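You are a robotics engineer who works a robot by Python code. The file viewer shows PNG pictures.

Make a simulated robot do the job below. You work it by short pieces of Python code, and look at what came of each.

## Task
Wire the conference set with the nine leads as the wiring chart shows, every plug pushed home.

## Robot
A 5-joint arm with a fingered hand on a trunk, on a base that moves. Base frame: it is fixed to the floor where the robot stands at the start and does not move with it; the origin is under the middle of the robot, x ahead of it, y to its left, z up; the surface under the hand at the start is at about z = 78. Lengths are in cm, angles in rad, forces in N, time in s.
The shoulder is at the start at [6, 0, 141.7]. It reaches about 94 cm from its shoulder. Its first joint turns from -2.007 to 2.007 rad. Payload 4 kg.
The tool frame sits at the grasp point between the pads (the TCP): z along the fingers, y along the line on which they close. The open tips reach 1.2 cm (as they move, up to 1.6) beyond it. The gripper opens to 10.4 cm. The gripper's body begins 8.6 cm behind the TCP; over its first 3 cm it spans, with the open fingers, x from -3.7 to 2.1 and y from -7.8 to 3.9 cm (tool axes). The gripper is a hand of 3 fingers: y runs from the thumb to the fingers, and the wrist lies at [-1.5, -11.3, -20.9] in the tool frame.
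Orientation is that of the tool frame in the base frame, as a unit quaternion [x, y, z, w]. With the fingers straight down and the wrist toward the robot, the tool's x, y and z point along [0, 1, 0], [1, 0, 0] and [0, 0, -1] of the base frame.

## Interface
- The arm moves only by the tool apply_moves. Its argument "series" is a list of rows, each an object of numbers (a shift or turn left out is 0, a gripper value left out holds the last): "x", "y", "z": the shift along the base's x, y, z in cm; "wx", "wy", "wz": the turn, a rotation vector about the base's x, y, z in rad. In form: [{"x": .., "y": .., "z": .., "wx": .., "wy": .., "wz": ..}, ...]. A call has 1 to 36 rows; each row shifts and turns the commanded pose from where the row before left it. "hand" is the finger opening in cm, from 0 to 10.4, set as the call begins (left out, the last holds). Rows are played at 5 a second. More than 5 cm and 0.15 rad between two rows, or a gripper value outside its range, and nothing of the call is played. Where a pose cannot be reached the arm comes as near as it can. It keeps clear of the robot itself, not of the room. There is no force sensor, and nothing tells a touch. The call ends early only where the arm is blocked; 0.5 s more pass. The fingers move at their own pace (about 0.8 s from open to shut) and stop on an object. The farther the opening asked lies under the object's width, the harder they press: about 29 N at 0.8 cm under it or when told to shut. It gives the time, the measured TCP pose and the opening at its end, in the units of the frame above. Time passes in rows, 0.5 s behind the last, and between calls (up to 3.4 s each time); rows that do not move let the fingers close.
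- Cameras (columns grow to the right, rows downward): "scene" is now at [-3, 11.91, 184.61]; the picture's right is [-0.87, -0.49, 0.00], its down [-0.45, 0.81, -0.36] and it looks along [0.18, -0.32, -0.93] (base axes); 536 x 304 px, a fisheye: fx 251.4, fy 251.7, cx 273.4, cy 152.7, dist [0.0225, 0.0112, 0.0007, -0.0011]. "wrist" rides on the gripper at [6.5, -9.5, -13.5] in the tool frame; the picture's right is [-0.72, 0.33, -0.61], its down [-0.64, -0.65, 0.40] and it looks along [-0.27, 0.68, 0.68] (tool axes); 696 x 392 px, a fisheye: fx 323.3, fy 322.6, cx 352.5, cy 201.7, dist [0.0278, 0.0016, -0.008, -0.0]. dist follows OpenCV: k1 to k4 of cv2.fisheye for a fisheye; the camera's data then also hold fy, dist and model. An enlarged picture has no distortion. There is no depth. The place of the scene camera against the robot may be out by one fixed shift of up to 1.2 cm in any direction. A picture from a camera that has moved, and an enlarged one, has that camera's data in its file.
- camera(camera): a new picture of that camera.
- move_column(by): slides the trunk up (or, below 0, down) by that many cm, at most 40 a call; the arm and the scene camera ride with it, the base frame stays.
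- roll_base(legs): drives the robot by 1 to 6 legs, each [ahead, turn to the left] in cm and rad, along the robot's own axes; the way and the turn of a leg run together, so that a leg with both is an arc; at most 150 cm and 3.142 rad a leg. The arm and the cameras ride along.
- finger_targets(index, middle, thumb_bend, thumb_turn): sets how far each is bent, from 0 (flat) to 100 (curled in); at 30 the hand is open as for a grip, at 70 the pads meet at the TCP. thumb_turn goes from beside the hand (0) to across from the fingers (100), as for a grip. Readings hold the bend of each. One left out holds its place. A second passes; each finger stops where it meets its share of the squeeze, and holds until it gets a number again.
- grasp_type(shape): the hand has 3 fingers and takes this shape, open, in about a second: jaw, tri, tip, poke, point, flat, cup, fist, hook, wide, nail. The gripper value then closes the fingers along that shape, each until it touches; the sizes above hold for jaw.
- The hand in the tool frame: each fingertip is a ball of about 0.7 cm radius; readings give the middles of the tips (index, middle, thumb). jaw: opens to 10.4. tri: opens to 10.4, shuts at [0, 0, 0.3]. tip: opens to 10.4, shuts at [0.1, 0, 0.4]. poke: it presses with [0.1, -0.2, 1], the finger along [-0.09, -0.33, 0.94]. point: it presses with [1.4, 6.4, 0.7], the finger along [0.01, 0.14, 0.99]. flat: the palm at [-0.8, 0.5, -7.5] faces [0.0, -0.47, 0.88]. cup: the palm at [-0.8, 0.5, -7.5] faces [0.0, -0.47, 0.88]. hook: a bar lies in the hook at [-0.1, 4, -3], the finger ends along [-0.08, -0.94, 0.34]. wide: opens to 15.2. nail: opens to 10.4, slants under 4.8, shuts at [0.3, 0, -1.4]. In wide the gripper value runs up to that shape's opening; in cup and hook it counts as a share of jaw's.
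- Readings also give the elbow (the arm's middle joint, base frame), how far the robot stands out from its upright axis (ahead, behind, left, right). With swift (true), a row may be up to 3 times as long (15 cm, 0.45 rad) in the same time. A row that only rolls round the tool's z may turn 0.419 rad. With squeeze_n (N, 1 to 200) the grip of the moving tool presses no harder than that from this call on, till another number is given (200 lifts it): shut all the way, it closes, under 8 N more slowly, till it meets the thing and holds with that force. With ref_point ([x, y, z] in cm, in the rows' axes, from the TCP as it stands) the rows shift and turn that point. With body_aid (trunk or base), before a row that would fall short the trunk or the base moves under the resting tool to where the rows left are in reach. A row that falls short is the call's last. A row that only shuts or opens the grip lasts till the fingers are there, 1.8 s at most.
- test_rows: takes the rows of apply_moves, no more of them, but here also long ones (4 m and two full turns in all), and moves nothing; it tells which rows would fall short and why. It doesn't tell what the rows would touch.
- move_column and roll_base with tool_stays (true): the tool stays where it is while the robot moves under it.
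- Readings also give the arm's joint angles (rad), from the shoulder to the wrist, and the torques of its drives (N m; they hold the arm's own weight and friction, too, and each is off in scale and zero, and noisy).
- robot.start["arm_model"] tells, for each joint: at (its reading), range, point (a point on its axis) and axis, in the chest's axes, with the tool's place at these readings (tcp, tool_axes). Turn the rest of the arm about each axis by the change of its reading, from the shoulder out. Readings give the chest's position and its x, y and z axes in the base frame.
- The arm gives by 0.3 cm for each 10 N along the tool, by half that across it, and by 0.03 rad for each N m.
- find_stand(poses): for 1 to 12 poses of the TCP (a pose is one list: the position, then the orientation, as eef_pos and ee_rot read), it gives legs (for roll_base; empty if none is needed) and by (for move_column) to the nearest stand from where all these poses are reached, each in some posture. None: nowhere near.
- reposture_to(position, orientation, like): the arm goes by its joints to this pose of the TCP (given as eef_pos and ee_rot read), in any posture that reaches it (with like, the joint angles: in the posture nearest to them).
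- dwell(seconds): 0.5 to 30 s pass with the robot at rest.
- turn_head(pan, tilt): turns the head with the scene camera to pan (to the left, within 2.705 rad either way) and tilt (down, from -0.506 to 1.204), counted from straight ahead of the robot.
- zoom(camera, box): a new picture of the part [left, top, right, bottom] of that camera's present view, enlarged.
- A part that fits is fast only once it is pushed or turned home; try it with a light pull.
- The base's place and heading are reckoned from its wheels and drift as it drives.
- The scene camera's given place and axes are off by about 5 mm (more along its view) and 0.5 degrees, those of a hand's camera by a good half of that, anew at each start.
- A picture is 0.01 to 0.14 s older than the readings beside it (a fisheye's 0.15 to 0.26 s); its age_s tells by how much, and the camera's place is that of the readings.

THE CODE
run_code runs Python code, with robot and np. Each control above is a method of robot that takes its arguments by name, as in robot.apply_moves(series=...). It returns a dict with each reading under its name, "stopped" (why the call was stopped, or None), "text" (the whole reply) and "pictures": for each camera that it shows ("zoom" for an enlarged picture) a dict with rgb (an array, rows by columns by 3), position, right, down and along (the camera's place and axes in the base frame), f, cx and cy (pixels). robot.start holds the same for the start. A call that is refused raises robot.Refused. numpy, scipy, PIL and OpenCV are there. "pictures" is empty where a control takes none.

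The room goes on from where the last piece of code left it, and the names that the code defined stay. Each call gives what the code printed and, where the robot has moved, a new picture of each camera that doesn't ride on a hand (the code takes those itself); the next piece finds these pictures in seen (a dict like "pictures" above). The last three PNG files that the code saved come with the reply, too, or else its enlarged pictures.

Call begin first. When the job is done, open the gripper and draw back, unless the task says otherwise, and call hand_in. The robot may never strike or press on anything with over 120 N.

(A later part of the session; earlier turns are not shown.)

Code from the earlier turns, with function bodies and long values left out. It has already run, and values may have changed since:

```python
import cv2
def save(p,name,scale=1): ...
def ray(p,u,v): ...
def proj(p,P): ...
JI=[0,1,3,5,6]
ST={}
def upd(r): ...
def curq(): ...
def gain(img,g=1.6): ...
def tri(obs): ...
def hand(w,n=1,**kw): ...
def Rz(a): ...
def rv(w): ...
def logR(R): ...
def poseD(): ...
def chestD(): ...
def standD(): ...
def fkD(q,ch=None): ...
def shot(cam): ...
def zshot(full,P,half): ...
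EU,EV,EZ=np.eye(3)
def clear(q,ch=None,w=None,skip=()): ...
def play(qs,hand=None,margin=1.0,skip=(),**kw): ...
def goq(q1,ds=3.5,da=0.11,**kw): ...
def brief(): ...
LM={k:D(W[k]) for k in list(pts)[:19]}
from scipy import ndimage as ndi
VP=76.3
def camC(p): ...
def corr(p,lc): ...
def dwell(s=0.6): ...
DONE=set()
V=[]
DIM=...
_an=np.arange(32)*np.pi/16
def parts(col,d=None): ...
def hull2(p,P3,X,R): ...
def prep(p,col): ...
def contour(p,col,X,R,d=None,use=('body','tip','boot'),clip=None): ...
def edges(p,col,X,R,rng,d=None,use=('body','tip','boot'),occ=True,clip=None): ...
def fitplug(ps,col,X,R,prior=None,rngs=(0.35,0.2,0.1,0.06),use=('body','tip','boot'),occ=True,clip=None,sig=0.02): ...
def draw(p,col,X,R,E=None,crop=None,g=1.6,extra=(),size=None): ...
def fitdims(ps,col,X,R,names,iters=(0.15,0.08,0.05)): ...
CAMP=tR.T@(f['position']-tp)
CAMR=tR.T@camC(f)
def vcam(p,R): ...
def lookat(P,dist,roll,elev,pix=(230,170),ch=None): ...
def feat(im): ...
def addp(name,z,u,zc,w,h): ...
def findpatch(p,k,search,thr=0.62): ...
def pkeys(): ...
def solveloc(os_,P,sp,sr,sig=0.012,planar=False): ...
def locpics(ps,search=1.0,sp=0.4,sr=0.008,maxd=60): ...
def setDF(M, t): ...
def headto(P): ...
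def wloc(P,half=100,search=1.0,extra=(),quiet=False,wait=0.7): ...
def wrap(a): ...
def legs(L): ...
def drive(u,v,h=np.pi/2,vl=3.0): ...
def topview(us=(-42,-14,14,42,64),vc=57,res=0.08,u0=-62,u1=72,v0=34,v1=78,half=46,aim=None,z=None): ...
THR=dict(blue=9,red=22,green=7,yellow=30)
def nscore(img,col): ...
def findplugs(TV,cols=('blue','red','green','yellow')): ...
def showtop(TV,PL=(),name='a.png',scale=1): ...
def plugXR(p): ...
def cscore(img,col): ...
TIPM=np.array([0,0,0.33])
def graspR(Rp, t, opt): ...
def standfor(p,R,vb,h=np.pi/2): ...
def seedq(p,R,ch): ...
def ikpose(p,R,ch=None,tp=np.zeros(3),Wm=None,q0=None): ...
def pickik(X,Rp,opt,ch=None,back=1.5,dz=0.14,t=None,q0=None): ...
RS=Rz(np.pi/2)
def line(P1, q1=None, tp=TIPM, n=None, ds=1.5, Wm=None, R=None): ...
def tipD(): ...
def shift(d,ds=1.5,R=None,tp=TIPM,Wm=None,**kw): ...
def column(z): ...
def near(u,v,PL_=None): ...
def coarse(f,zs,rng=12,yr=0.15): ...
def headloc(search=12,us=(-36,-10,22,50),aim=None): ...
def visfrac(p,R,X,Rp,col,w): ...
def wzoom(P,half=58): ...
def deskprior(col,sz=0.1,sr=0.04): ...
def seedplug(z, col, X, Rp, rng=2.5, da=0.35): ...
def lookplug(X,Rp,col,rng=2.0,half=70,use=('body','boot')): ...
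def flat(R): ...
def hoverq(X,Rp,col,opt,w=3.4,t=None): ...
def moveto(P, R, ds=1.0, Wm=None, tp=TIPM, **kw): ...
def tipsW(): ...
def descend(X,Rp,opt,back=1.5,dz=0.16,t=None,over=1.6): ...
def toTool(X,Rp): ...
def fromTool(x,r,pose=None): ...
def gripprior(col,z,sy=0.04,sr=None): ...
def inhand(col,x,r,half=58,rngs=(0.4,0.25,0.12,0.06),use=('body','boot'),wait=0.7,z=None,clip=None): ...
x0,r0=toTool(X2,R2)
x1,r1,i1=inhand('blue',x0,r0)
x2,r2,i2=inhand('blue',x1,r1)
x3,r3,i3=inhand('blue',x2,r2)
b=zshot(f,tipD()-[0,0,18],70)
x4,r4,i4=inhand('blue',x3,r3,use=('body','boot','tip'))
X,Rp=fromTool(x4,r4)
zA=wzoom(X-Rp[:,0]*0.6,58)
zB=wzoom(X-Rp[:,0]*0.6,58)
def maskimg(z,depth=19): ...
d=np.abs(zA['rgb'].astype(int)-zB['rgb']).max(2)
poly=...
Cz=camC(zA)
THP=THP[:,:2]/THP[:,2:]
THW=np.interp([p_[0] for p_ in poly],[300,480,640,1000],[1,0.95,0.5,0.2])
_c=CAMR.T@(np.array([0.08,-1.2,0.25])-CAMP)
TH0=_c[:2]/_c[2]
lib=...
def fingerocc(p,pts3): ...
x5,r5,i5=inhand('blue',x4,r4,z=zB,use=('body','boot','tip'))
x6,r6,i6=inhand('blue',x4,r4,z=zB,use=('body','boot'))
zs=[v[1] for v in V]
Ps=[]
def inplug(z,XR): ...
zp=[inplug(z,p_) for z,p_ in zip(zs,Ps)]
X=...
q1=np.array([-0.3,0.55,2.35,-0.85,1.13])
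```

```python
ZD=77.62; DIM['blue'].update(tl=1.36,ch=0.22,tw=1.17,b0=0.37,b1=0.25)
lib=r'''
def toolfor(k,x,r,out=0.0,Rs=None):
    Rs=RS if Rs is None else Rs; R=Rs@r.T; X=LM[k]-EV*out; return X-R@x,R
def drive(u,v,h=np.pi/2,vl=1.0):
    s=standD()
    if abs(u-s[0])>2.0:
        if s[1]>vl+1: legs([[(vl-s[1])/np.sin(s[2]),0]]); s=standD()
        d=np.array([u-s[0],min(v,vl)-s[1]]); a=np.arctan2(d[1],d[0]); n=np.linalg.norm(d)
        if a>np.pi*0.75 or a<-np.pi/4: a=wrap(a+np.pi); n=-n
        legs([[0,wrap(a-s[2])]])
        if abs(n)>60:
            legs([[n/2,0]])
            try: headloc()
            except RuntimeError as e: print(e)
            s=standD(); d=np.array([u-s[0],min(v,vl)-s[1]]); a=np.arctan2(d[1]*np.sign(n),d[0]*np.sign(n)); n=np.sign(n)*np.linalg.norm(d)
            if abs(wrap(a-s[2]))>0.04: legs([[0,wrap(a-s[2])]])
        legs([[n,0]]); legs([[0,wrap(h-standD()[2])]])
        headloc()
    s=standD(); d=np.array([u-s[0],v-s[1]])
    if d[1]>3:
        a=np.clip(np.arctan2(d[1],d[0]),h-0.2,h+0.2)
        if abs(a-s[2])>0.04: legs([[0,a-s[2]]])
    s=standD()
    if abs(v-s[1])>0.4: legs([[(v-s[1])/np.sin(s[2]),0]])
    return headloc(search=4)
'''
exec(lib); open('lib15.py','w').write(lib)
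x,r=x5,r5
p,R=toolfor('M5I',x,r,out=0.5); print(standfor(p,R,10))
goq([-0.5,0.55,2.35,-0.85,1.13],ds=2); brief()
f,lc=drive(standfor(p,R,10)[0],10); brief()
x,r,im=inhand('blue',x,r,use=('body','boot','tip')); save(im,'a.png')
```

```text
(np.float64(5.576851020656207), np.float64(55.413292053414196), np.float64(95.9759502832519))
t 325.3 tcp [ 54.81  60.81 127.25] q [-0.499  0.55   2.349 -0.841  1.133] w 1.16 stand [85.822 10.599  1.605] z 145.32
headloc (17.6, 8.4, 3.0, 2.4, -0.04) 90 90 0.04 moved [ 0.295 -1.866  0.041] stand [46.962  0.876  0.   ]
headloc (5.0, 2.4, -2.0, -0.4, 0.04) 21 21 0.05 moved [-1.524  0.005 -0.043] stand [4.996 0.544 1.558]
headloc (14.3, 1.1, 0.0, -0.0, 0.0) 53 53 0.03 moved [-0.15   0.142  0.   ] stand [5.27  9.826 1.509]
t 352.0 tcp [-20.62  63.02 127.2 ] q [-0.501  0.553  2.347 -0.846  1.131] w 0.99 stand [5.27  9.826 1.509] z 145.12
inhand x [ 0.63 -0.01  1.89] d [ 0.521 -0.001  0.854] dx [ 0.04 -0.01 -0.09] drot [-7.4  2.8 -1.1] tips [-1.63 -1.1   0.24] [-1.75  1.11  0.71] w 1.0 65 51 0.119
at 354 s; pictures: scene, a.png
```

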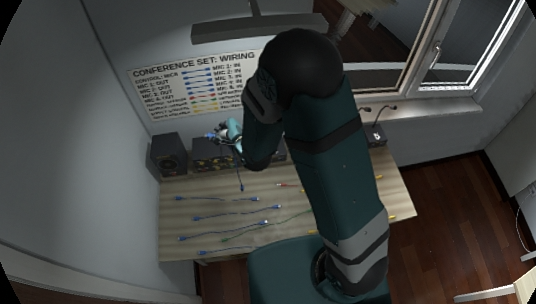

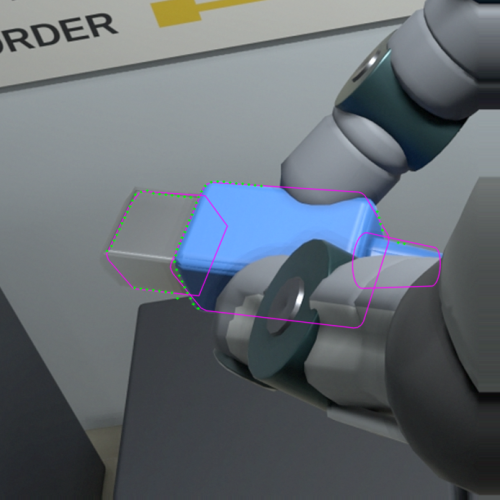

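```python
rr=hand(0,squeeze_n=12); print(rr['grip_width'],rr['fingertips'])
tp_,tR_=b['tool']; Xh,Rh=fromTool(x4,r4,b['tool']); n=Rh[:,1].copy(); n[2]=0
for nm,uv in (('plug',(296,352)),('tip',(293,363)),('mid',(320,240))):
    d=ray(b,*uv); P=b['position']+d*((Xh-b['position'])@n)/(d@n); print(nm,P,Rh.T@(P-Xh))
R=RS@r.T
q,e,w=ikpose(np.array([47,66,122.]),R,tp=TIPM); print(q,e,np.degrees(w),clear(q))
q=curq(); q[0]=0.3; goq(q,ds=2.5); 
q,e,w=ikpose(np.array([47,66,122.]),R,tp=TIPM); goq(q,ds=2); column(140); dwell(3); brief()
headto([45,66,95]); dwell(0.6); f=shot('scene'); a=zshot(f,[47,66,92],50)
x,r,im=inhand('blue',x,r,use=('body','boot','tip')); save(np.hstack([cv2.resize(gain(a['rgb']),(700,700)),cv2.resize(im,(700,700))]),'a.png')
```

```text
1.24 [[0.16, 1.14, 0.28], [-0.71, -0.2, -5.88], [0.2, -1.19, 0.1]]
plug [37.525 62.489 85.853] [ -2.403  -1.506 -37.636]
tip [37.049 62.487 82.465] [ -1.75   -1.642 -40.992]
mid [ 40.603  62.5   112.789] [ -6.885  -0.424 -10.92 ]
[ 0.685  0.836  1.931 -0.687  1.29 ] 0.0023136136287487054 [-1.164 -1.257 -3.107] (12.07, 'tip', 'head')
t 367.2 tcp [ 47.31  66.17 117.49] q [ 0.686  0.84   1.923 -0.682  1.288] w 1.23 stand [5.426 9.729 1.509] z 140.63
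inhand x [ 0.72 -0.08  1.86] d [ 0.641 -0.02   0.767] dx [0.03 0.06 0.1 ] drot [ 8.8 -8.5  0.7] tips [-1.6  -1.17  0.62] [-1.75  1.16  0.49] w 1.23 73 62 0.107
at 370 s; pictures: scene, a.png
```

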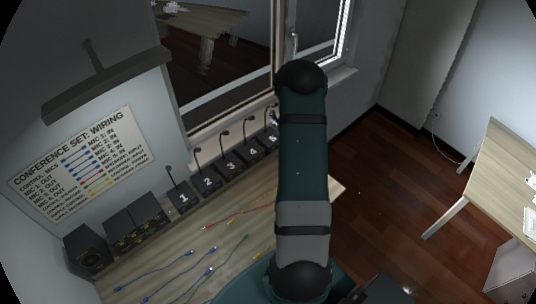

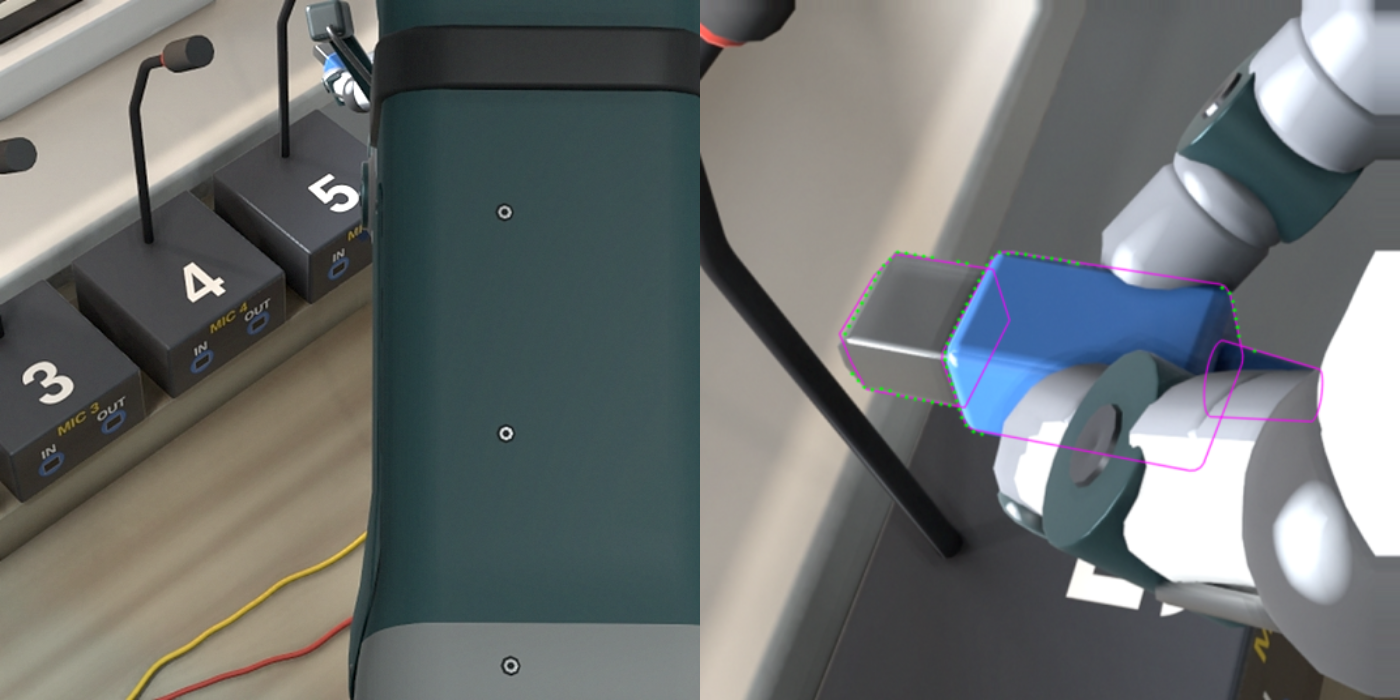

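```python
R=RS@r.T
def via(P,R,ds=1.2,**kw): return play(line(np.array(P,float),ds=ds,R=R),**kw)
via([49.5,73.2,117.5],R,ds=0.8); dwell(4)
via([49.5,73.2,114],R,ds=0.5); via([49.5,62,103],R,ds=0.8)
# trunk down with the arm carrying the same slant
upd(robot.move_column(by=-8)); via([50,57,92],R,ds=0.8); brief()
upd(robot.move_column(by=-14,tool_stays=True)); brief()
via([55.75,69,85.3],R,ds=0.8); dwell(1); brief()
f=shot('wrist'); save(gain(f['rgb']),'a.png',1.5)
headto([50,66,80]); dwell(0.6); f=shot('scene'); a=zshot(f,[52,66,82],50); save(gain(a['rgb']),'b.png')
x,r,im=inhand('blue',x,r,use=('body','boot','tip')); save(im,'c.png')
```

```text
t 386.4 tcp [50.14 56.81 92.22] q [ 0.826  1.25   1.808 -0.967  1.045] w 1.23 stand [5.285 9.779 1.509] z 132.51
t 389.4 tcp [50.04 56.87 92.22] q [ 0.826  0.845  2.053 -0.806  1.045] w 1.23 stand [5.43  9.783 1.509] z 118.48
t 394.7 tcp [55.64 68.9  85.46] q [ 0.745  1.19   1.478 -0.585  1.077] w 1.24 stand [5.449 9.789 1.509] z 118.49
inhand x [ 0.77 -0.04  1.68] d [0.565 0.004 0.825] dx [-0.11 -0.04  0.16] drot [-5.6  5.5 -1.3] tips [-1.5  -1.2   0.21] [-1.63  1.22  0.31] w 1.24 77 64 0.077
at 397 s; pictures: scene, a.png, b.png, c.png
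```

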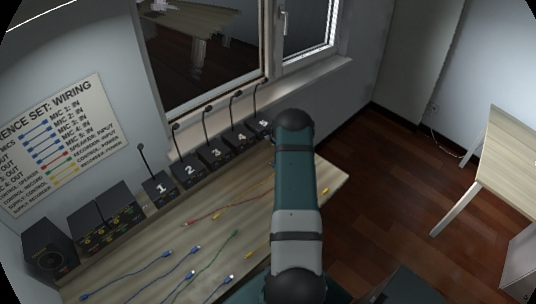

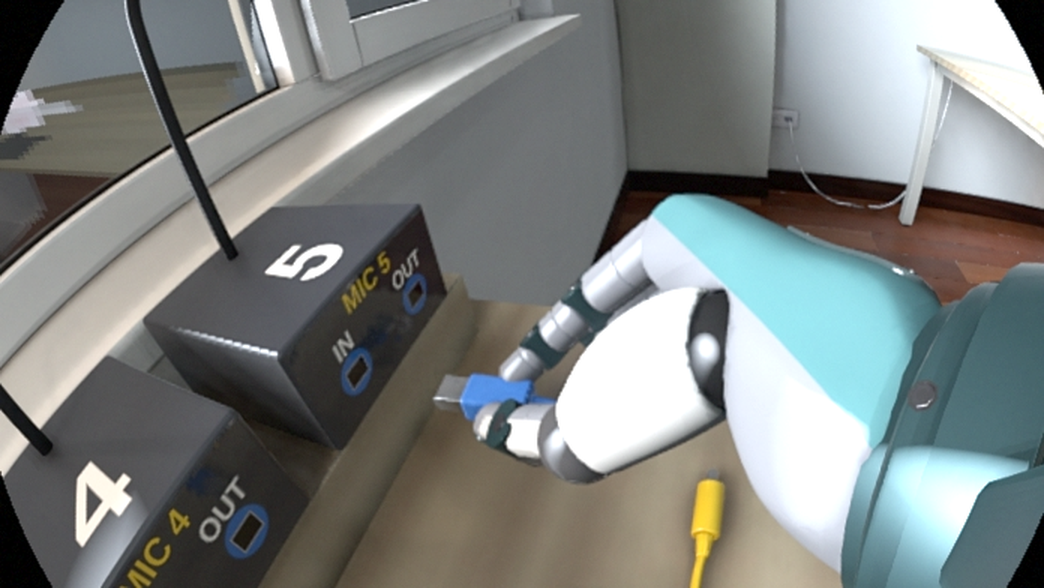

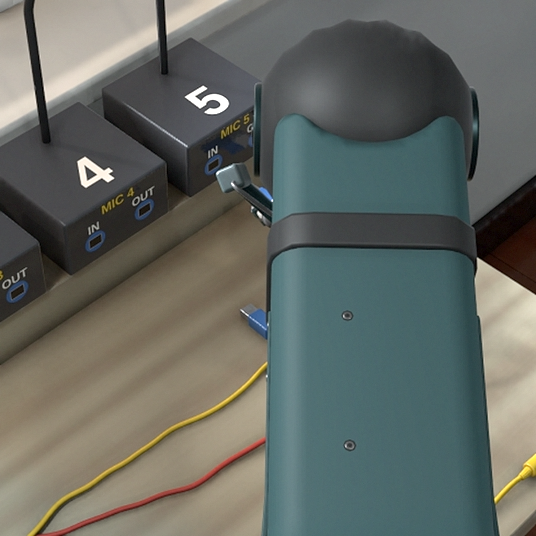

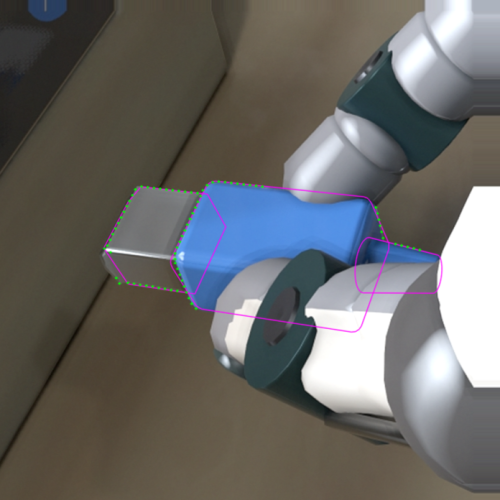

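```python
lib=r'''
H_=dict()
def hold(col,x,r): H_.clear(); H_.update(col=col,x=x,r=r,r0=r.copy(),x0=x.copy())
def gripprior(col,z,sy=0.03):
    p,R=z['tool']; T=p+z['tips'][[0,2]]@R.T; m=T.mean(0); r0=H_.get('r0')
    def f(X,Rp):
        w=logR((R@r0).T@Rp) if r0 is not None else np.zeros(3)
        if col=='blue': return np.r_[(Rp.T@(m-X))[1]/sy,w/np.array([0.02,0.15,0.03])]
        y=np.cross(Rp[:,0],np.cross(R[:,1],Rp[:,0])); return np.r_[(m-X)@y/sy,w/np.array([0.005,0.15,0.04])]
    return f
def measure(k,fit=True,wait=0.7,show=None,use=('body','boot','tip')):
    col=H_['col']; tl=DIM[col]['tl']
    if wait: dwell(wait)
    X,Rp=fromTool(H_['x'],H_['r']); S=LM[k]
    f=vcam(*poseD()); zl=wzoom(proj(f,S+[0,0,1.5])+H_.get('loff',np.zeros(2)),125); lc=locpics([zl],0.9)
    if lc is None or lc['n']<2: raise RuntimeError('no landmarks')
    z=corr(wzoom(X+Rp[:,0]*0.1,58),lc); X,Rp=fromTool(H_['x'],H_['r'],z['tool']); info=dict(n=0,rms=0,E=[[]])
    if fit:
        gap=VP-X[1]; X,Rp,info=fitplug([z],col,X,Rp,gripprior(col,z),rngs=(0.25,0.12,0.06),use=use,clip=gap-0.15 if gap<tl+0.1 else None)
        p,R=z['tool']; x2,r2=R.T@(X-p),R.T@Rp; info['dx']=H_['r'].T@(x2-H_['x']); H_['x'],H_['r']=x2,r2
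    tip=X+Rp[:,0]*tl; d=Rp[:,0]; 
    e=(tip if tip[1]<VP else X+d*(VP-X[1])/d[1])-S
    ang=np.degrees([np.arctan2(-d[0],d[1]),np.arcsin(d[2]),np.arcsin(Rp[2,1])])
    m=dict(e=np.array([e[0],tip[1]-VP,e[2]]),X=X,Rp=Rp,z=z,lc=lc,ang=ang,gap=VP-X[1],info=info,tool=z['tool'])
    print('%s du %.2f dz %.2f depth %.2f gap %.2f | yaw %.1f pitch %.1f roll %.1f | slip'%(k,e[0],e[2],tip[1]-VP,m['gap'],*ang),info.get('dx',np.zeros(3)).round(2),'n',info['n'],info['rms'],'loc',lc['n'],lc['rms'],lc['x'][:3].round(2),'w',ST['grip_width'])
    m['im']=drawm(m,k); return m
def drawm(m,k,size=480):
    z=m['z']; col=H_['col']; im=draw(z,col,m['X'],m['Rp'],None)
    hw,hh=(0.62,0.42) if col=='blue' else (DIM[col]['tr'],)*2
    c=LM[k]+np.array([[hw,0,hh],[-hw,0,hh],[-hw,0,-hh],[hw,0,-hh]]) if col=='blue' else LM[k]+np.stack([np.cos(_an)*hw,0*_an,np.sin(_an)*hh],1)
    cv2.polylines(im,[(proj(z,c)*16).astype(np.int32)],True,(0,255,255),1,cv2.LINE_AA,4)
    return cv2.resize(im,(size,size),interpolation=cv2.INTER_AREA)
def nudge(d,w=None,ds=0.5,margin=0.0,**kw):
    # shift the plug's tip by d, turn by w (desk axes), as far as five joints allow
    q=curq(); p,R=fkD(q); tp=H_['x']+H_['r'][:,0]*DIM[H_['col']]['tl']; Rt=R if w is None else rv(w)@R
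    Wm=np.diag([6,6 if H_['col']=='blue' else 0.3,6])
    return play(line(p+R@tp+np.array(d,float),tp=tp,ds=ds,R=Rt,Wm=Wm),margin=margin,**kw)
def roterr(m):
    if H_['col']=='blue': return logR(RS@m['Rp'].T)
    return np.cross(m['Rp'][:,0],EV)
'''
exec(lib); open('lib16.py','w').write(lib)
hold('blue',x,r); H_['r0']=r0.copy()
m=measure('M5I'); ims=[m['im']]
nudge([-m['e'][0],-1.2-m['e'][1],-m['e'][2]],roterr(m)); m=measure('M5I'); ims.append(m['im'])
nudge([-m['e'][0],-0.5-m['e'][1],-m['e'][2]],roterr(m)); m=measure('M5I'); ims.append(m['im'])
save(np.hstack(ims),'a.png'); save(gain(m['z']['rgb']),'b.png')
```

```text
M5I du -0.03 dz -0.17 depth -4.28 gap 5.64 | yaw -0.9 pitch -4.7 roll -2.4 | slip [-0.02  0.02  0.04] n 74 0.096 loc 5 0.02 [ 0.08 -0.01  0.04] w 1.24
M5I du 0.08 dz -0.07 depth -1.14 gap 2.50 | yaw -1.1 pitch -0.1 roll -0.7 | slip [ 0.23  0.01 -0.08] n 77 0.097 loc 5 0.02 [ 0.15 -0.23 -0.09] w 1.24
M5I du -0.01 dz 0.23 depth -0.38 gap 1.74 | yaw -1.5 pitch 1.4 roll -0.1 | slip [-0.16 -0.02  0.14] n 78 0.107 loc 4 0.03 [ 0.07 -0.05 -0.06] w 1.28
at 402 s; pictures: scene, a.png, b.png
```

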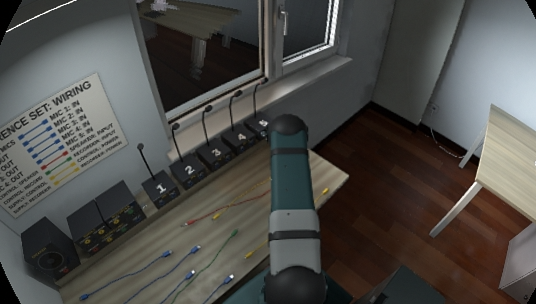

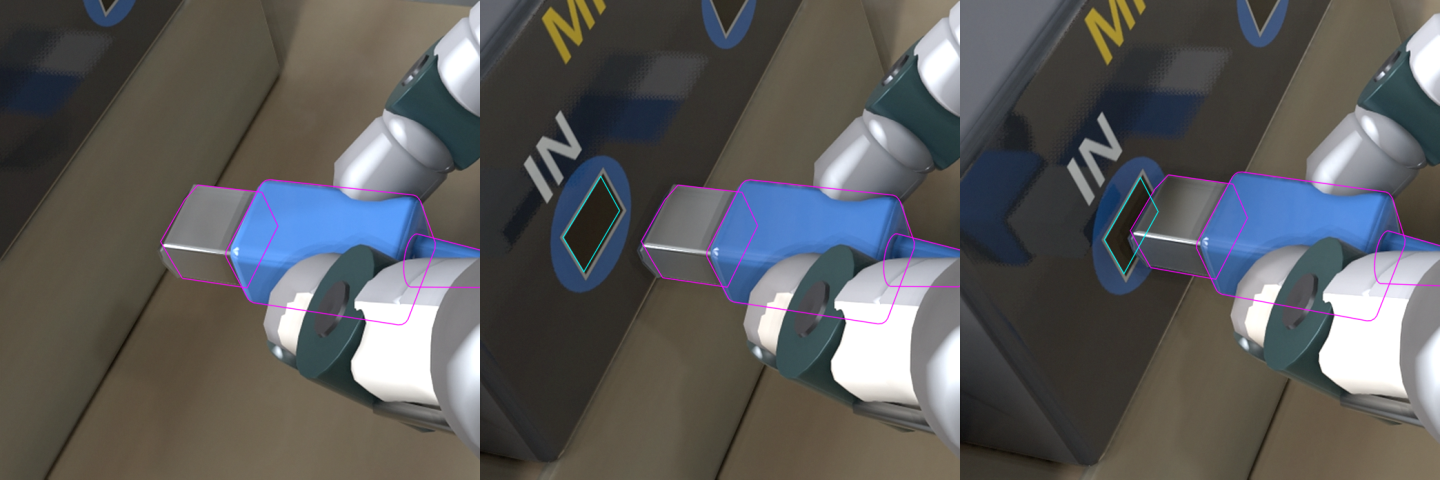

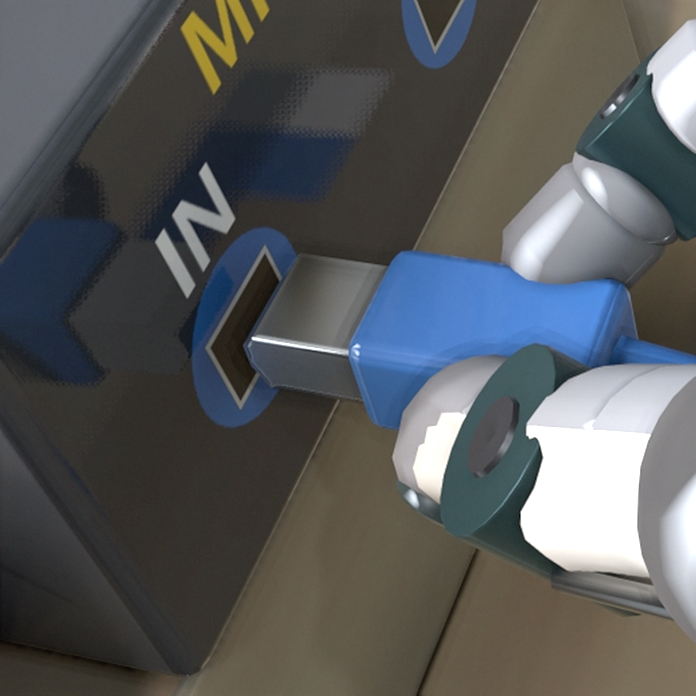

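```python
lib=r'''
def gripprior(col,z,sy=0.02):
    p,R=z['tool']; mt=z['tips'][[0,2]].mean(0); L=H_.setdefault('mids',[])
    if not L or not np.allclose(L[-1],mt): L.append(mt)
    m=p+R@np.mean(L[-8:],0); r0=H_.get('r0')
    def f(X,Rp):
        w=logR((R@r0).T@Rp) if r0 is not None else np.zeros(3)
        if col=='blue': return np.r_[(Rp.T@(m-X))[1]/sy,w/np.array([0.02,0.15,0.03])]
        y=np.cross(Rp[:,0],np.cross(R[:,1],Rp[:,0])); return np.r_[(m-X)@y/sy,w/np.array([0.005,0.15,0.04])]
    return f
'''
exec(lib); open('lib17.py','w').write(lib)
H_['mids']=[np.array([0.12,0.02,0.23]),np.array([0.18,-0.025,0.19])]
m=measure('M5I'); ims=[]
nudge([-m['e'][0],-0.25-m['e'][1],-m['e'][2]]); m=measure('M5I'); ims.append(m['im'])
nudge([-m['e'][0]*0.7,0.25-m['e'][1],-m['e'][2]*0.7],ds=0.25); m=measure('M5I'); ims.append(m['im'])
print(H_['mids'])
save(np.hstack(ims+[cv2.resize(gain(m['z']['rgb']),(480,480))]),'a.png')
```

```text
M5I du 0.02 dz 0.20 depth -0.34 gap 1.70 | yaw -1.4 pitch 1.7 roll -0.1 | slip [ 0.03 -0.03 -0.03] n 78 0.116 loc 4 0.03 [ 0.07 -0.05 -0.06] w 1.28
M5I du -0.01 dz 0.04 depth -0.37 gap 1.73 | yaw -1.6 pitch 1.6 roll -0.2 | slip [-0.07 -0.01  0.1 ] n 77 0.129 loc 4 0.03 [ 0.19 -0.07 -0.01] w 1.28
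M5I du 0.07 dz -0.08 depth 0.22 gap 1.13 | yaw 0.4 pitch 4.0 roll 0.2 | slip [ 0.02  0.06 -0.12] n 58 0.052 loc 4 0.03 [ 0.2   0.01 -0.05] w 1.34
[array([0.12, 0.02, 0.23]), array([ 0.18 , -0.025,  0.19 ]), array([ 0.1  , -0.07 ,  0.295])]
at 405 s; pictures: scene, a.png
```

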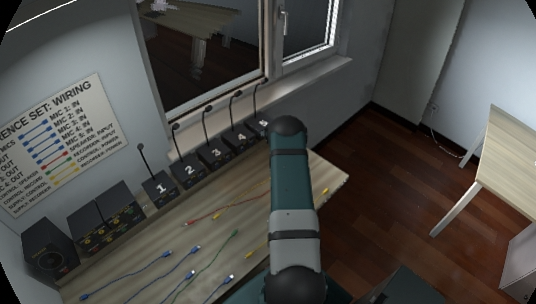

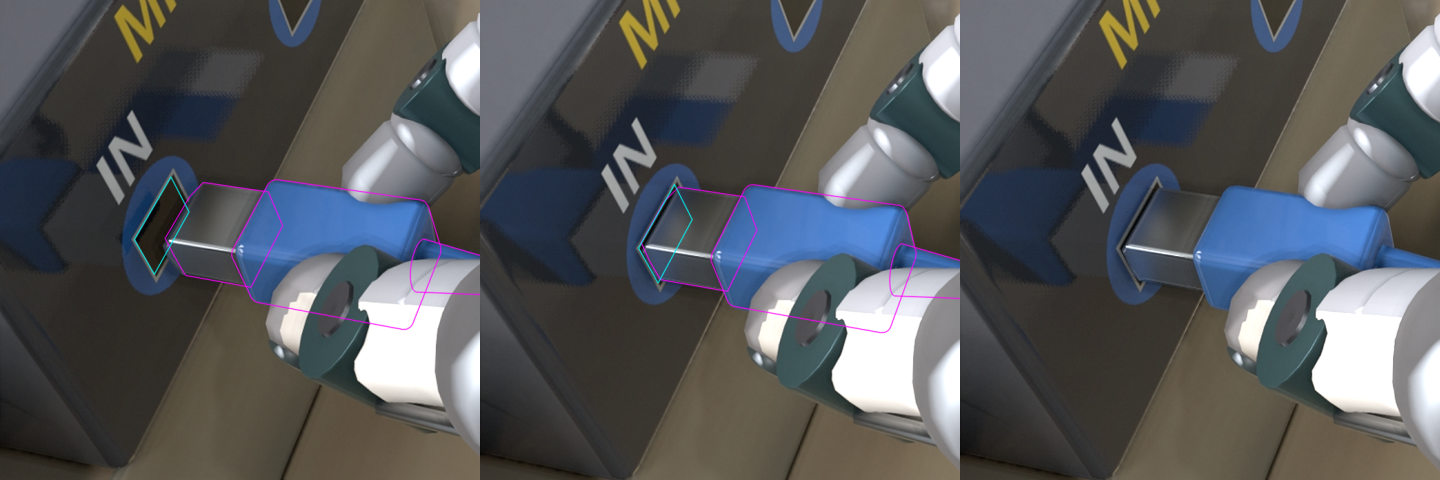

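```python
ims=[]
for i in range(3):
    nudge([0,0.4,0],ds=0.2); m=measure('M5I'); ims.append(m['im']); print('   tool',m['tool'][0].round(2),ST['fingertips'],ST['joint torques'])
    if np.linalg.norm(m['info']['dx'])>0.3: break
save(np.hstack(ims),'a.png')
```

```text
M5I du 0.10 dz -0.15 depth 0.43 gap 0.93 | yaw -0.5 pitch 1.2 roll 0.1 | slip [-0.04 -0.04 -0.06] n 50 0.065 loc 4 0.03 [ 0.15 -0.07 -0.03] w 1.35
   tool [55.84 73.54 85.3 ] [[0.16, 1.14, 0.28], [-0.71, -0.2, -5.88], [0.04, -1.19, 0.18]] [-2.53, -24.16, 0.42, -6.88, -0.19, -1.11, 0.13]
M5I du 0.20 dz -0.30 depth 0.86 gap 0.49 | yaw 1.2 pitch 4.4 roll 0.3 | slip [ 0.24  0.06 -0.19] n 52 0.049 loc 4 0.03 [ 0.27 -0.14  0.01] w 1.39
   tool [56.03 73.73 85.32] [[0.16, 1.14, 0.28], [-0.71, -0.2, -5.88], [0.04, -1.19, 0.18]] [-3.12, -23.42, 0.38, -6.65, -0.19, -0.89, 0.09]
at 409 s; pictures: scene, a.png
```

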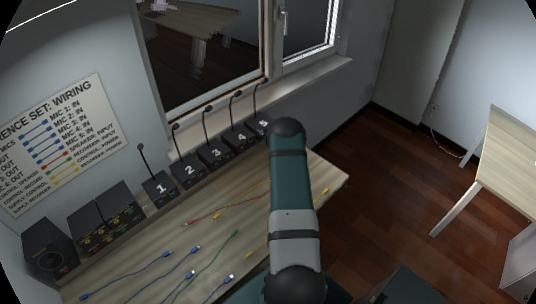

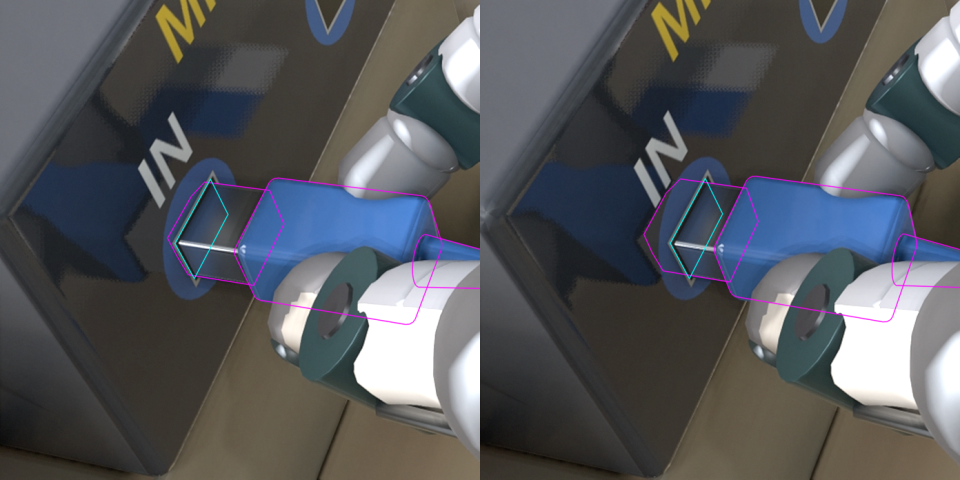

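```python
s_=open('lib16.py').read()
s_=s_.replace("X,Rp,info=fitplug([z],col,X,Rp,gripprior(col,z),","pr=sockprior(k,col) if H_.get('inside') else gripprior(col,z); X,Rp,info=fitplug([z],col,X,Rp,pr,")
open('lib16.py','w').write(s_); _h=dict(H_); exec(s_); H_.update(_h); exec(open('lib17.py').read())
lib=r'''
def sockprior(k,col):
    def f(X,Rp):
        d=Rp[:,0]; e=X+d*(VP-X[1])/d[1]-LM[k]
        return np.array([e[0]/0.02,e[2]/0.02,d[0]/0.04,d[2]/0.04,Rp[2,1]/0.02 if col=='blue' else 0])
    return f
'''
exec(lib); open('lib18.py','w').write(lib)
H_['inside']=True
m=measure('M5I',wait=0); ims=[m['im']]
for i in range(3):
    nudge([0,0.35,0],ds=0.2); m=measure('M5I'); ims.append(m['im']); print('   tool',m['tool'][0].round(2),ST['joint torques'])
    if m['gap']<0.08 or np.linalg.norm(m['info']['dx'])>0.3: break
save(np.hstack(ims),'a.png')
```

```text
M5I du -0.00 dz -0.01 depth 0.64 gap 0.72 | yaw -1.3 pitch 2.2 roll -0.5 | slip [-0.2   0.24  0.32] n 47 0.099 loc 4 0.03 [ 0.27 -0.14  0.01] w 1.39
M5I du -0.01 dz -0.01 depth 1.24 gap 0.12 | yaw 0.3 pitch 0.1 roll 0.1 | slip [ 0.22 -0.2  -0.06] n 35 0.086 loc 4 0.03 [0.14 0.04 0.04] w 1.43
   tool [55.83 74.11 85.4 ] [-5.94, -24.32, 0.44, -7.96, -0.18, -1.17, 0.12]
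at 410 s; pictures: scene, a.png
```

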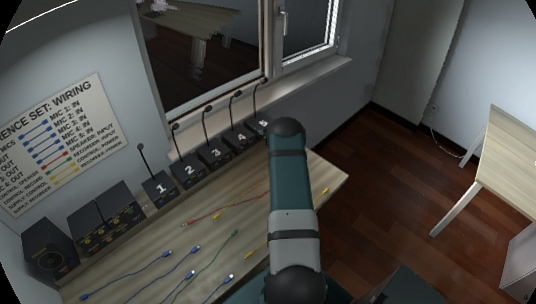

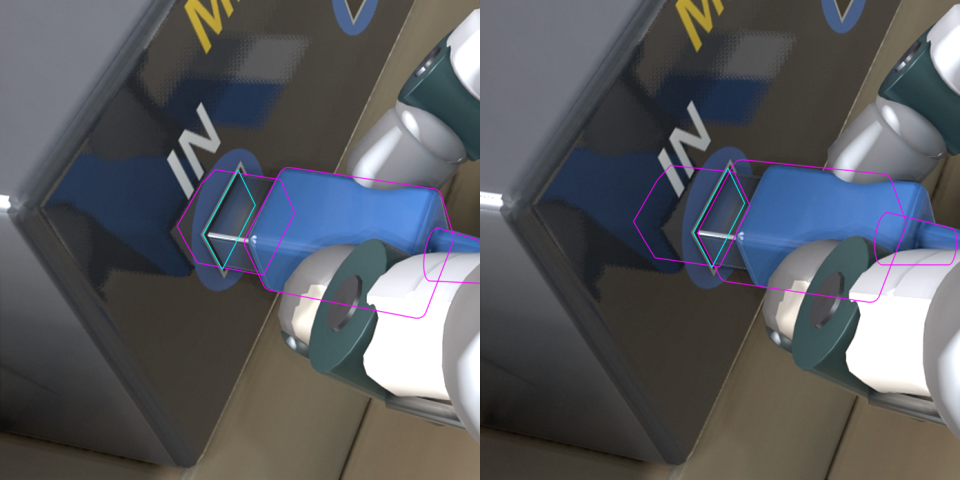

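```python
lib=r'''
def gapfit(z,k,col,gs=None,occ=True):
    S,G=prep(z,col); tl=DIM[col]['tl']; gs=np.arange(-0.1,tl+0.3,0.03) if gs is None else gs; sc=[]
    for g in gs:
        X=LM[k]-EV*g; C,ppc=contour(z,col,X,RS,use=('body','boot'))
        M=np.array([c[4] for c in C]); N=np.array([c[5] for c in C]); P3=X+np.array([c[6] for c in C])@RS.T
        ok=~fingerocc(z,P3) if occ and z['cam']=='wrist' else np.ones(len(C),bool)
        w=max(0.045*ppc,1.5); f=lambda I,s:ndi.map_coordinates(I,[M[:,1]+s*N[:,1],M[:,0]+s*N[:,0]],order=1,mode='nearest')
        d=np.clip(f(S,-w)-f(S,w),-THR[col],1.5*THR[col])/THR[col]; wt=0.3+np.abs(N@(lambda a:a/np.linalg.norm(a))(proj(z,X+EV*.1)-proj(z,X)))
        sc.append((d*wt)[ok].sum())
    sc=np.array(sc); i=sc.argmax(); far=np.abs(gs-gs[i])>0.2
    return float(gs[i]),round(float(sc[i]),1),round(float(sc[far].max()),1) if far.any() else 0
def seated(k,col,wait=0.7,size=480,g0=None):
    if wait: dwell(wait)
    S=LM[k]; f=vcam(*poseD()); zl=wzoom(proj(f,S+[0,0,1.5])+H_.get('loff',np.zeros(2)),125); lc=locpics([zl],0.9)
    if lc is None or lc['n']<2: raise RuntimeError('no landmarks')
    z=corr(wzoom(S-EV*1.3,58),lc); g,s1,s2=gapfit(z,k,col); X=S-EV*g
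    X,Rp,info=fitplug([z],col,X,RS,sockprior(k,col),rngs=(0.08,0.05),use=('body','boot'))
    p,R=z['tool']; T=(p+z['tips'][[0,2]]@R.T-X)@RS; H_['col']=col; H_['x'],H_['r']=R.T@(X-p),R.T@Rp
    m=dict(X=X,Rp=Rp,z=z,lc=lc,gap=VP-X[1],tool=z['tool'],T=T,g=g)
    print('%s gap %.2f/%.2f (%s vs %s) tips'%(k,g,m['gap'],s1,s2),T[0].round(2),T[1].round(2),'w',ST['grip_width'],'loc',lc['n'],lc['rms'],lc['x'][:3].round(2),'tq',np.array(ST['joint torques'])[JI])
    m['im']=drawm(m,k,size); return m
def center(m,back,**kw):
    # bring the middle of the fingertips onto the plug's axis, 'back' behind its front face
    p,R=m['tool']; d=(m['X']-EV*back)-(p+R@TIPM); return shift(d,ds=0.4,margin=0.0,**kw)
'''
exec(lib); open('lib19.py','w').write(lib)
m=seated('M5I','blue',wait=0); ims=[m['im']]
nudge([0,-0.15,0]); hand(2.6); m=seated('M5I','blue'); ims.append(m['im'])
center(m,1.8); m=seated('M5I','blue'); ims.append(m['im'])
save(np.hstack(ims),'a.png')
```

```text
M5I gap 0.68/0.67 (49.8 vs 41.5) tips [-1.22 -1.23  0.29] [-1.35  1.04  0.13] w 1.43 loc 4 0.03 [0.14 0.04 0.04] tq [ -5.94 -24.32  -7.96  -1.17   0.12]
M5I gap 0.68/0.67 (65.4 vs 52.3) tips [-1.06 -1.94 -0.2 ] [-1.08  2.08 -0.09] w 2.75 loc 4 0.03 [ 0.2  -0.08 -0.07] tq [  0.09 -23.61  -6.37  -0.89   0.09]
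M5I gap 0.68/0.67 (68.9 vs 55.4) tips [-1.81 -1.84  0.07] [-1.81  2.18  0.16] w 2.76 loc 4 0.03 [ 0.1  -0.07 -0.06] tq [  0.04 -23.49  -6.45  -0.91   0.09]
at 414 s; pictures: scene, a.png
```

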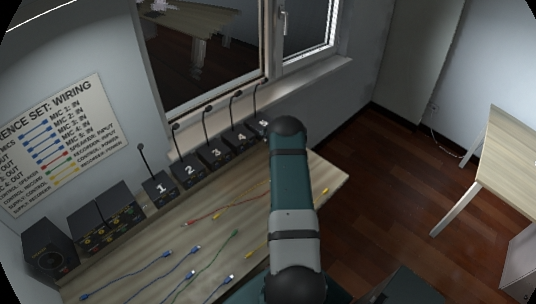

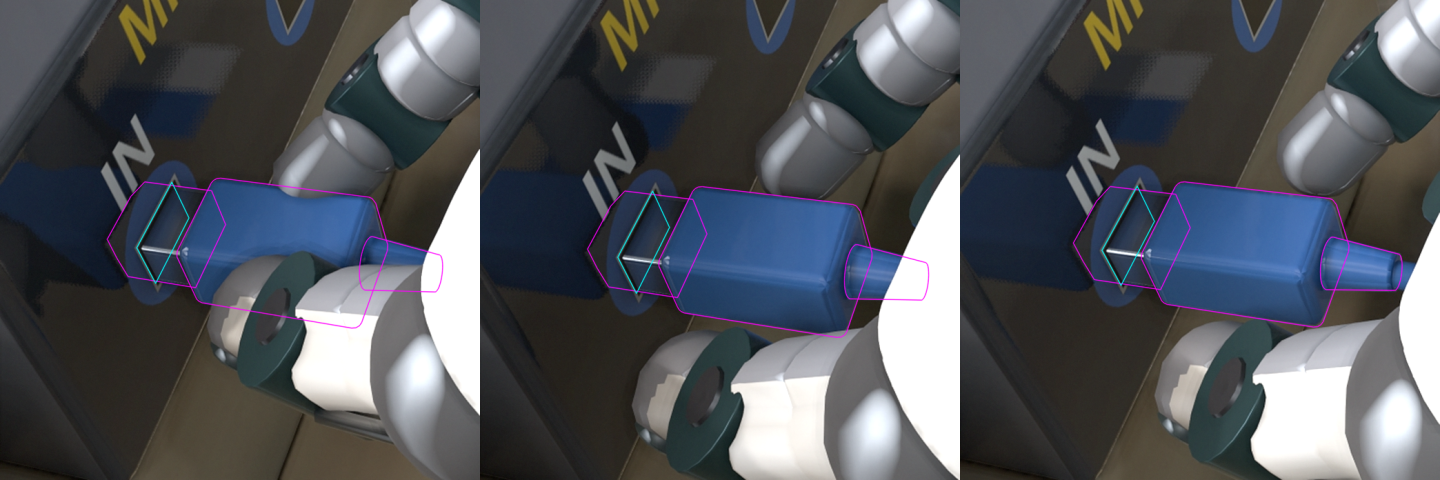

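```python
def fpush(t0):
    c,A=chestD(); sh=c+A@np.array([6,0,0.]); p=tipD(); arm=(p[0]-sh[0])/100
    return round(float(-(ST['joint torques'][0]-t0)/arm),1)
shift([0.12,0,-0.1],margin=0); hand(0,squeeze_n=200); m=seated('M5I','blue'); ims=[m['im']]; t0=0.05
for i in range(7):
    shift([0,0.25,0],margin=0); m=seated('M5I','blue'); F=fpush(t0); print('   F',F); ims.append(m['im'])
    if m['gap']<0.06 or F>32 or m['T'][0][0]>-1.0: break
save(np.hstack(ims[-4:]),'a.png')
```

```text
M5I gap 0.71/0.68 (53.6 vs 47.3) tips [-1.97 -1.28  0.25] [-2.27  0.99  0.26] w 0.96 loc 4 0.03 [ 0.11 -0.13  0.07] tq [  0.26 -22.82  -5.8   -0.69   0.04]
M5I gap 0.68/0.67 (49.8 vs 43.7) tips [-1.77 -1.34  0.16] [-2.07  0.93  0.18] w 0.97 loc 4 0.03 [ 0.23 -0.16 -0.01] tq [ -2.8  -22.41  -5.95  -0.62   0.04]
   F 5.7
M5I gap 0.65/0.62 (57.6 vs 46.9) tips [-1.62 -1.36  0.13] [-1.93  0.91  0.15] w 0.97 loc 4 0.03 [ 0.18 -0.09 -0.02] tq [ -5.3  -23.74  -7.61  -1.04   0.11]
   F 10.7
M5I gap 0.56/0.56 (54.7 vs 47.0) tips [-1.67 -1.35  0.21] [-1.98  0.92  0.24] w 0.97 loc 4 0.02 [ 0.14 -0.15  0.01] tq [ -7.05 -24.08  -8.37  -1.19   0.15]
   F 14.2
M5I gap 0.47/0.46 (54.7 vs 47.0) tips [-1.52 -1.47  0.14] [-1.79  0.82  0.08] w 0.97 loc 4 0.03 [ 0.21 -0.09 -0.1 ] tq [ -8.32 -24.75  -8.96  -1.38   0.18]
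   F 16.7
M5I gap 0.08/0.04 (39.5 vs 6.2) tips [-1.59 -1.21  0.24] [-1.87  1.07  0.18] w 0.97 loc 4 0.03 [ 0.1  -0.    0.04] tq [ -6.84 -24.08  -8.57  -1.19   0.11]
   F 13.8
at 423 s; pictures: scene, a.png
```

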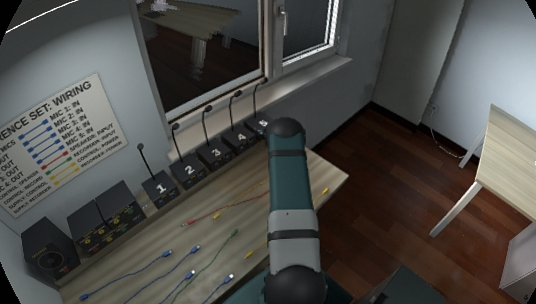

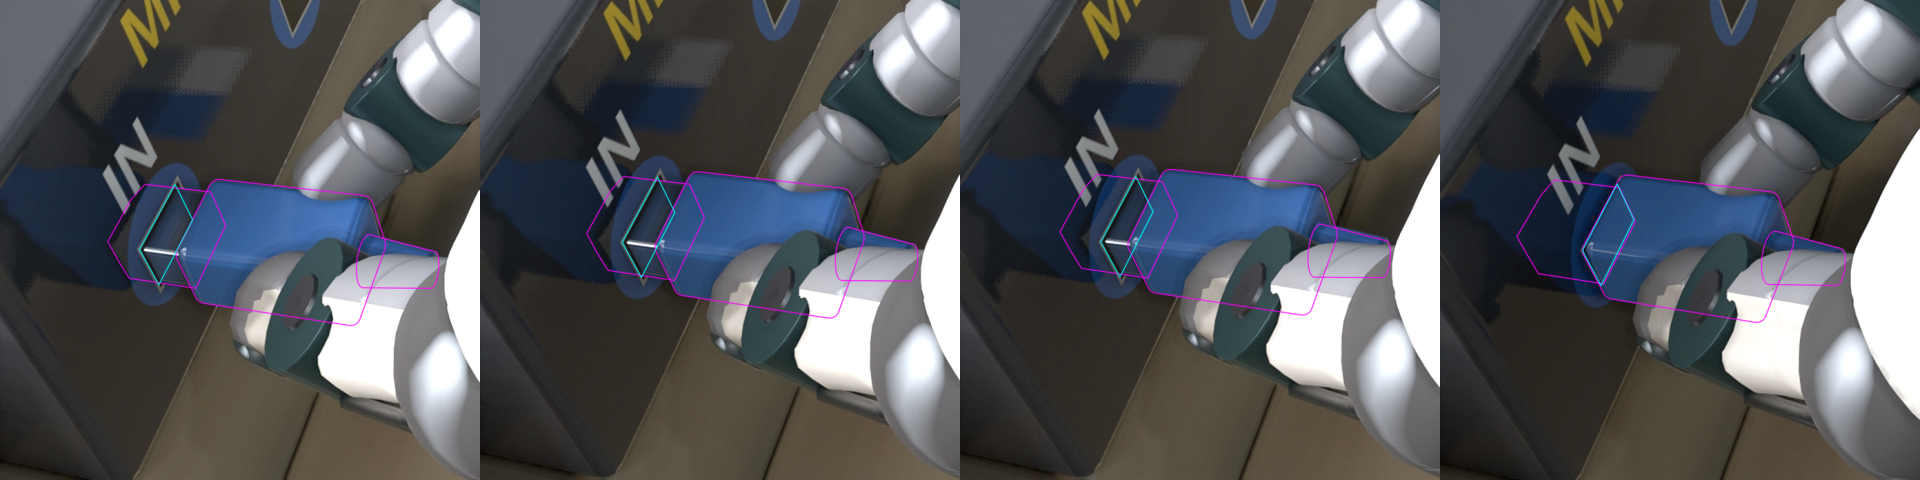

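```python
ims=[]
for d in (0.25,0.2,-0.6,-0.4):
    shift([0,d,0],margin=0); m=seated('M5I','blue'); F=fpush(t0); print('   F',F)
ims.append(m['im'])
hand(2.8); m=seated('M5I','blue'); ims.append(m['im'])
shift([0,-2.5,2.0],margin=0); DONE.add('M5I'); m=seated('M5I','blue'); ims.append(gain(cv2.resize(m['z']['rgb'],(480,480))))
shift([-4,-6,6]); dwell(0.7); f=shot('wrist'); save(gain(f['rgb']),'b.png',1.5)
save(np.hstack(ims),'a.png')
```

```text
M5I gap 0.08/0.03 (22.4 vs 4.5) tips [-1.56 -1.31  0.21] [-1.77  0.91  0.31] w 0.97 loc 4 0.03 [ 0.23 -0.08  0.05] tq [ -9.56 -25.51  -9.74  -1.6    0.2 ]
   F 19.2
M5I gap 0.08/0.03 (22.5 vs 2.8) tips [-1.53 -1.29  0.33] [-2.01  0.94  0.39] w 1.08 loc 4 0.03 [ 0.22 -0.1   0.04] tq [-10.22 -25.52 -10.77  -1.73   0.18]
   F 20.5
M5I gap 0.08/0.04 (24.1 vs 3.5) tips [-1.54 -1.3   0.12] [-1.9   0.98  0.22] w 1.08 loc 4 0.03 [ 0.2  -0.13 -0.02] tq [ -5.15 -22.29  -7.23  -0.75   0.04]
   F 10.4
M5I gap 0.08/0.05 (32.1 vs 7.3) tips [-1.64 -1.33  0.1 ] [-1.91  0.95  0.06] w 1.0 loc 4 0.03 [ 0.18 -0.1  -0.08] tq [ -0.98 -21.24  -5.35  -0.31  -0.02]
   F 2.1
M5I gap 0.08/0.04 (43.2 vs 11.4) tips [-1.68 -2.43 -0.19] [-1.69  1.91 -0.18] w 2.78 loc 4 0.03 [ 0.21 -0.11 -0.04] tq [  0.08 -23.6   -6.4   -0.88   0.08]
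M5I gap 0.11/0.06 (31.7 vs 25.1) tips [-4.1  -2.37  1.89] [-4.01  1.97  1.86] w 2.78 loc 4 0.04 [ 0.17 -0.08 -0.06] tq [ -0.02 -23.04  -6.32  -0.89   0.09]
at 434 s; pictures: scene, b.png, a.png
```

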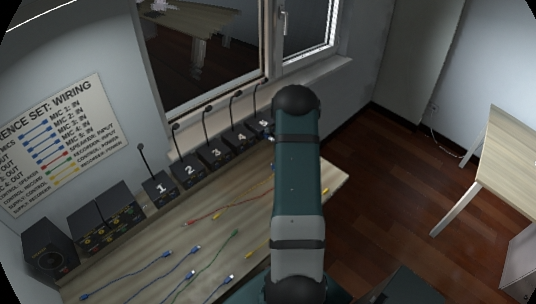

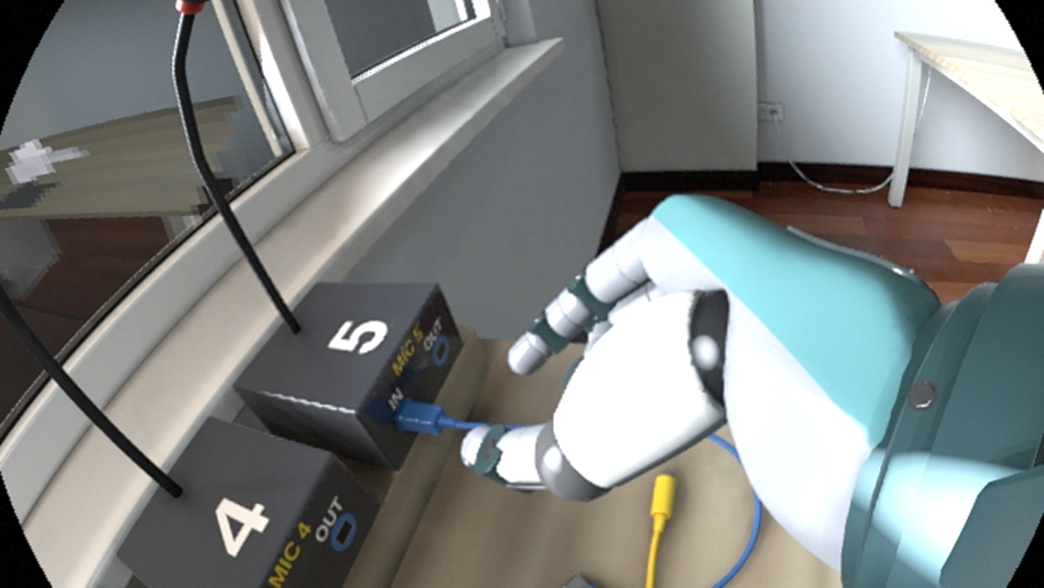

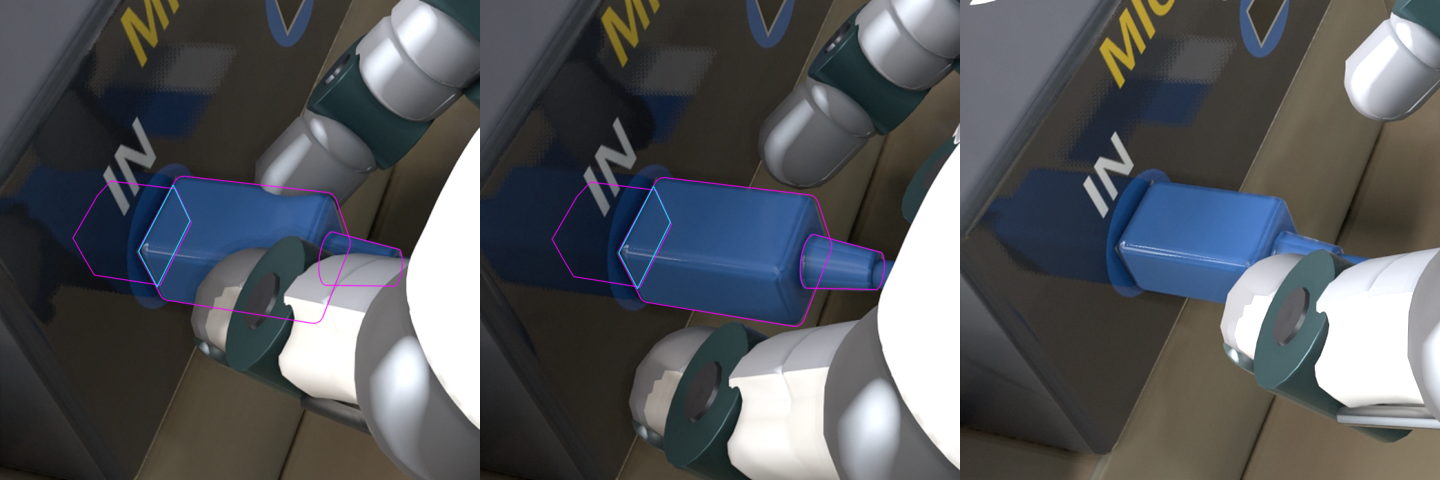

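```python
THR['blue']=7
lib=r'''
def retreat(q0=-0.3):
    p=tipD()
    if p[2]<97: shift([0,min(0,66-p[1]),97-p[2]],ds=2.5)
    q=curq(); a=np.array([q[0],0.45,2.3,-0.6,q[4]]); goq(a); a[0]=q0; goq(a)
def look(u0,u1,v0=44,res=0.06,aim=None,cols=('blue','red','green','yellow'),name='a.png',half=42):
    n=max(1,int(np.ceil((u1-u0)/32))); us=[u0+(u1-u0)*(i+.5)/n for i in range(n)]
    TV=topview(us=us,vc=(v0+78)/2,res=res,u0=u0,u1=u1,v0=v0,half=half,aim=aim if aim is not None else [(u0+u1)/2,62,78]); PL=findplugs(TV,cols); showtop(TV,PL,name); return TV,PL
'''
exec(lib); open('lib20.py','w').write(lib)
retreat(-0.3); brief()
TV,PL=look(25,70); save(gain(TV['zs'][-1]['rgb']),'b.png')
```

```text
t 441.1 tcp [-10.83  67.92 102.91] q [-0.3    0.443  2.311 -0.611  1.15 ] w 2.78 stand [5.321 9.863 1.509] z 118.42
blue [48.6 63.4] 56
red [44.9 53.7] -15
yellow [56. 61.] 4
at 443 s; pictures: scene, a.png, b.png
```

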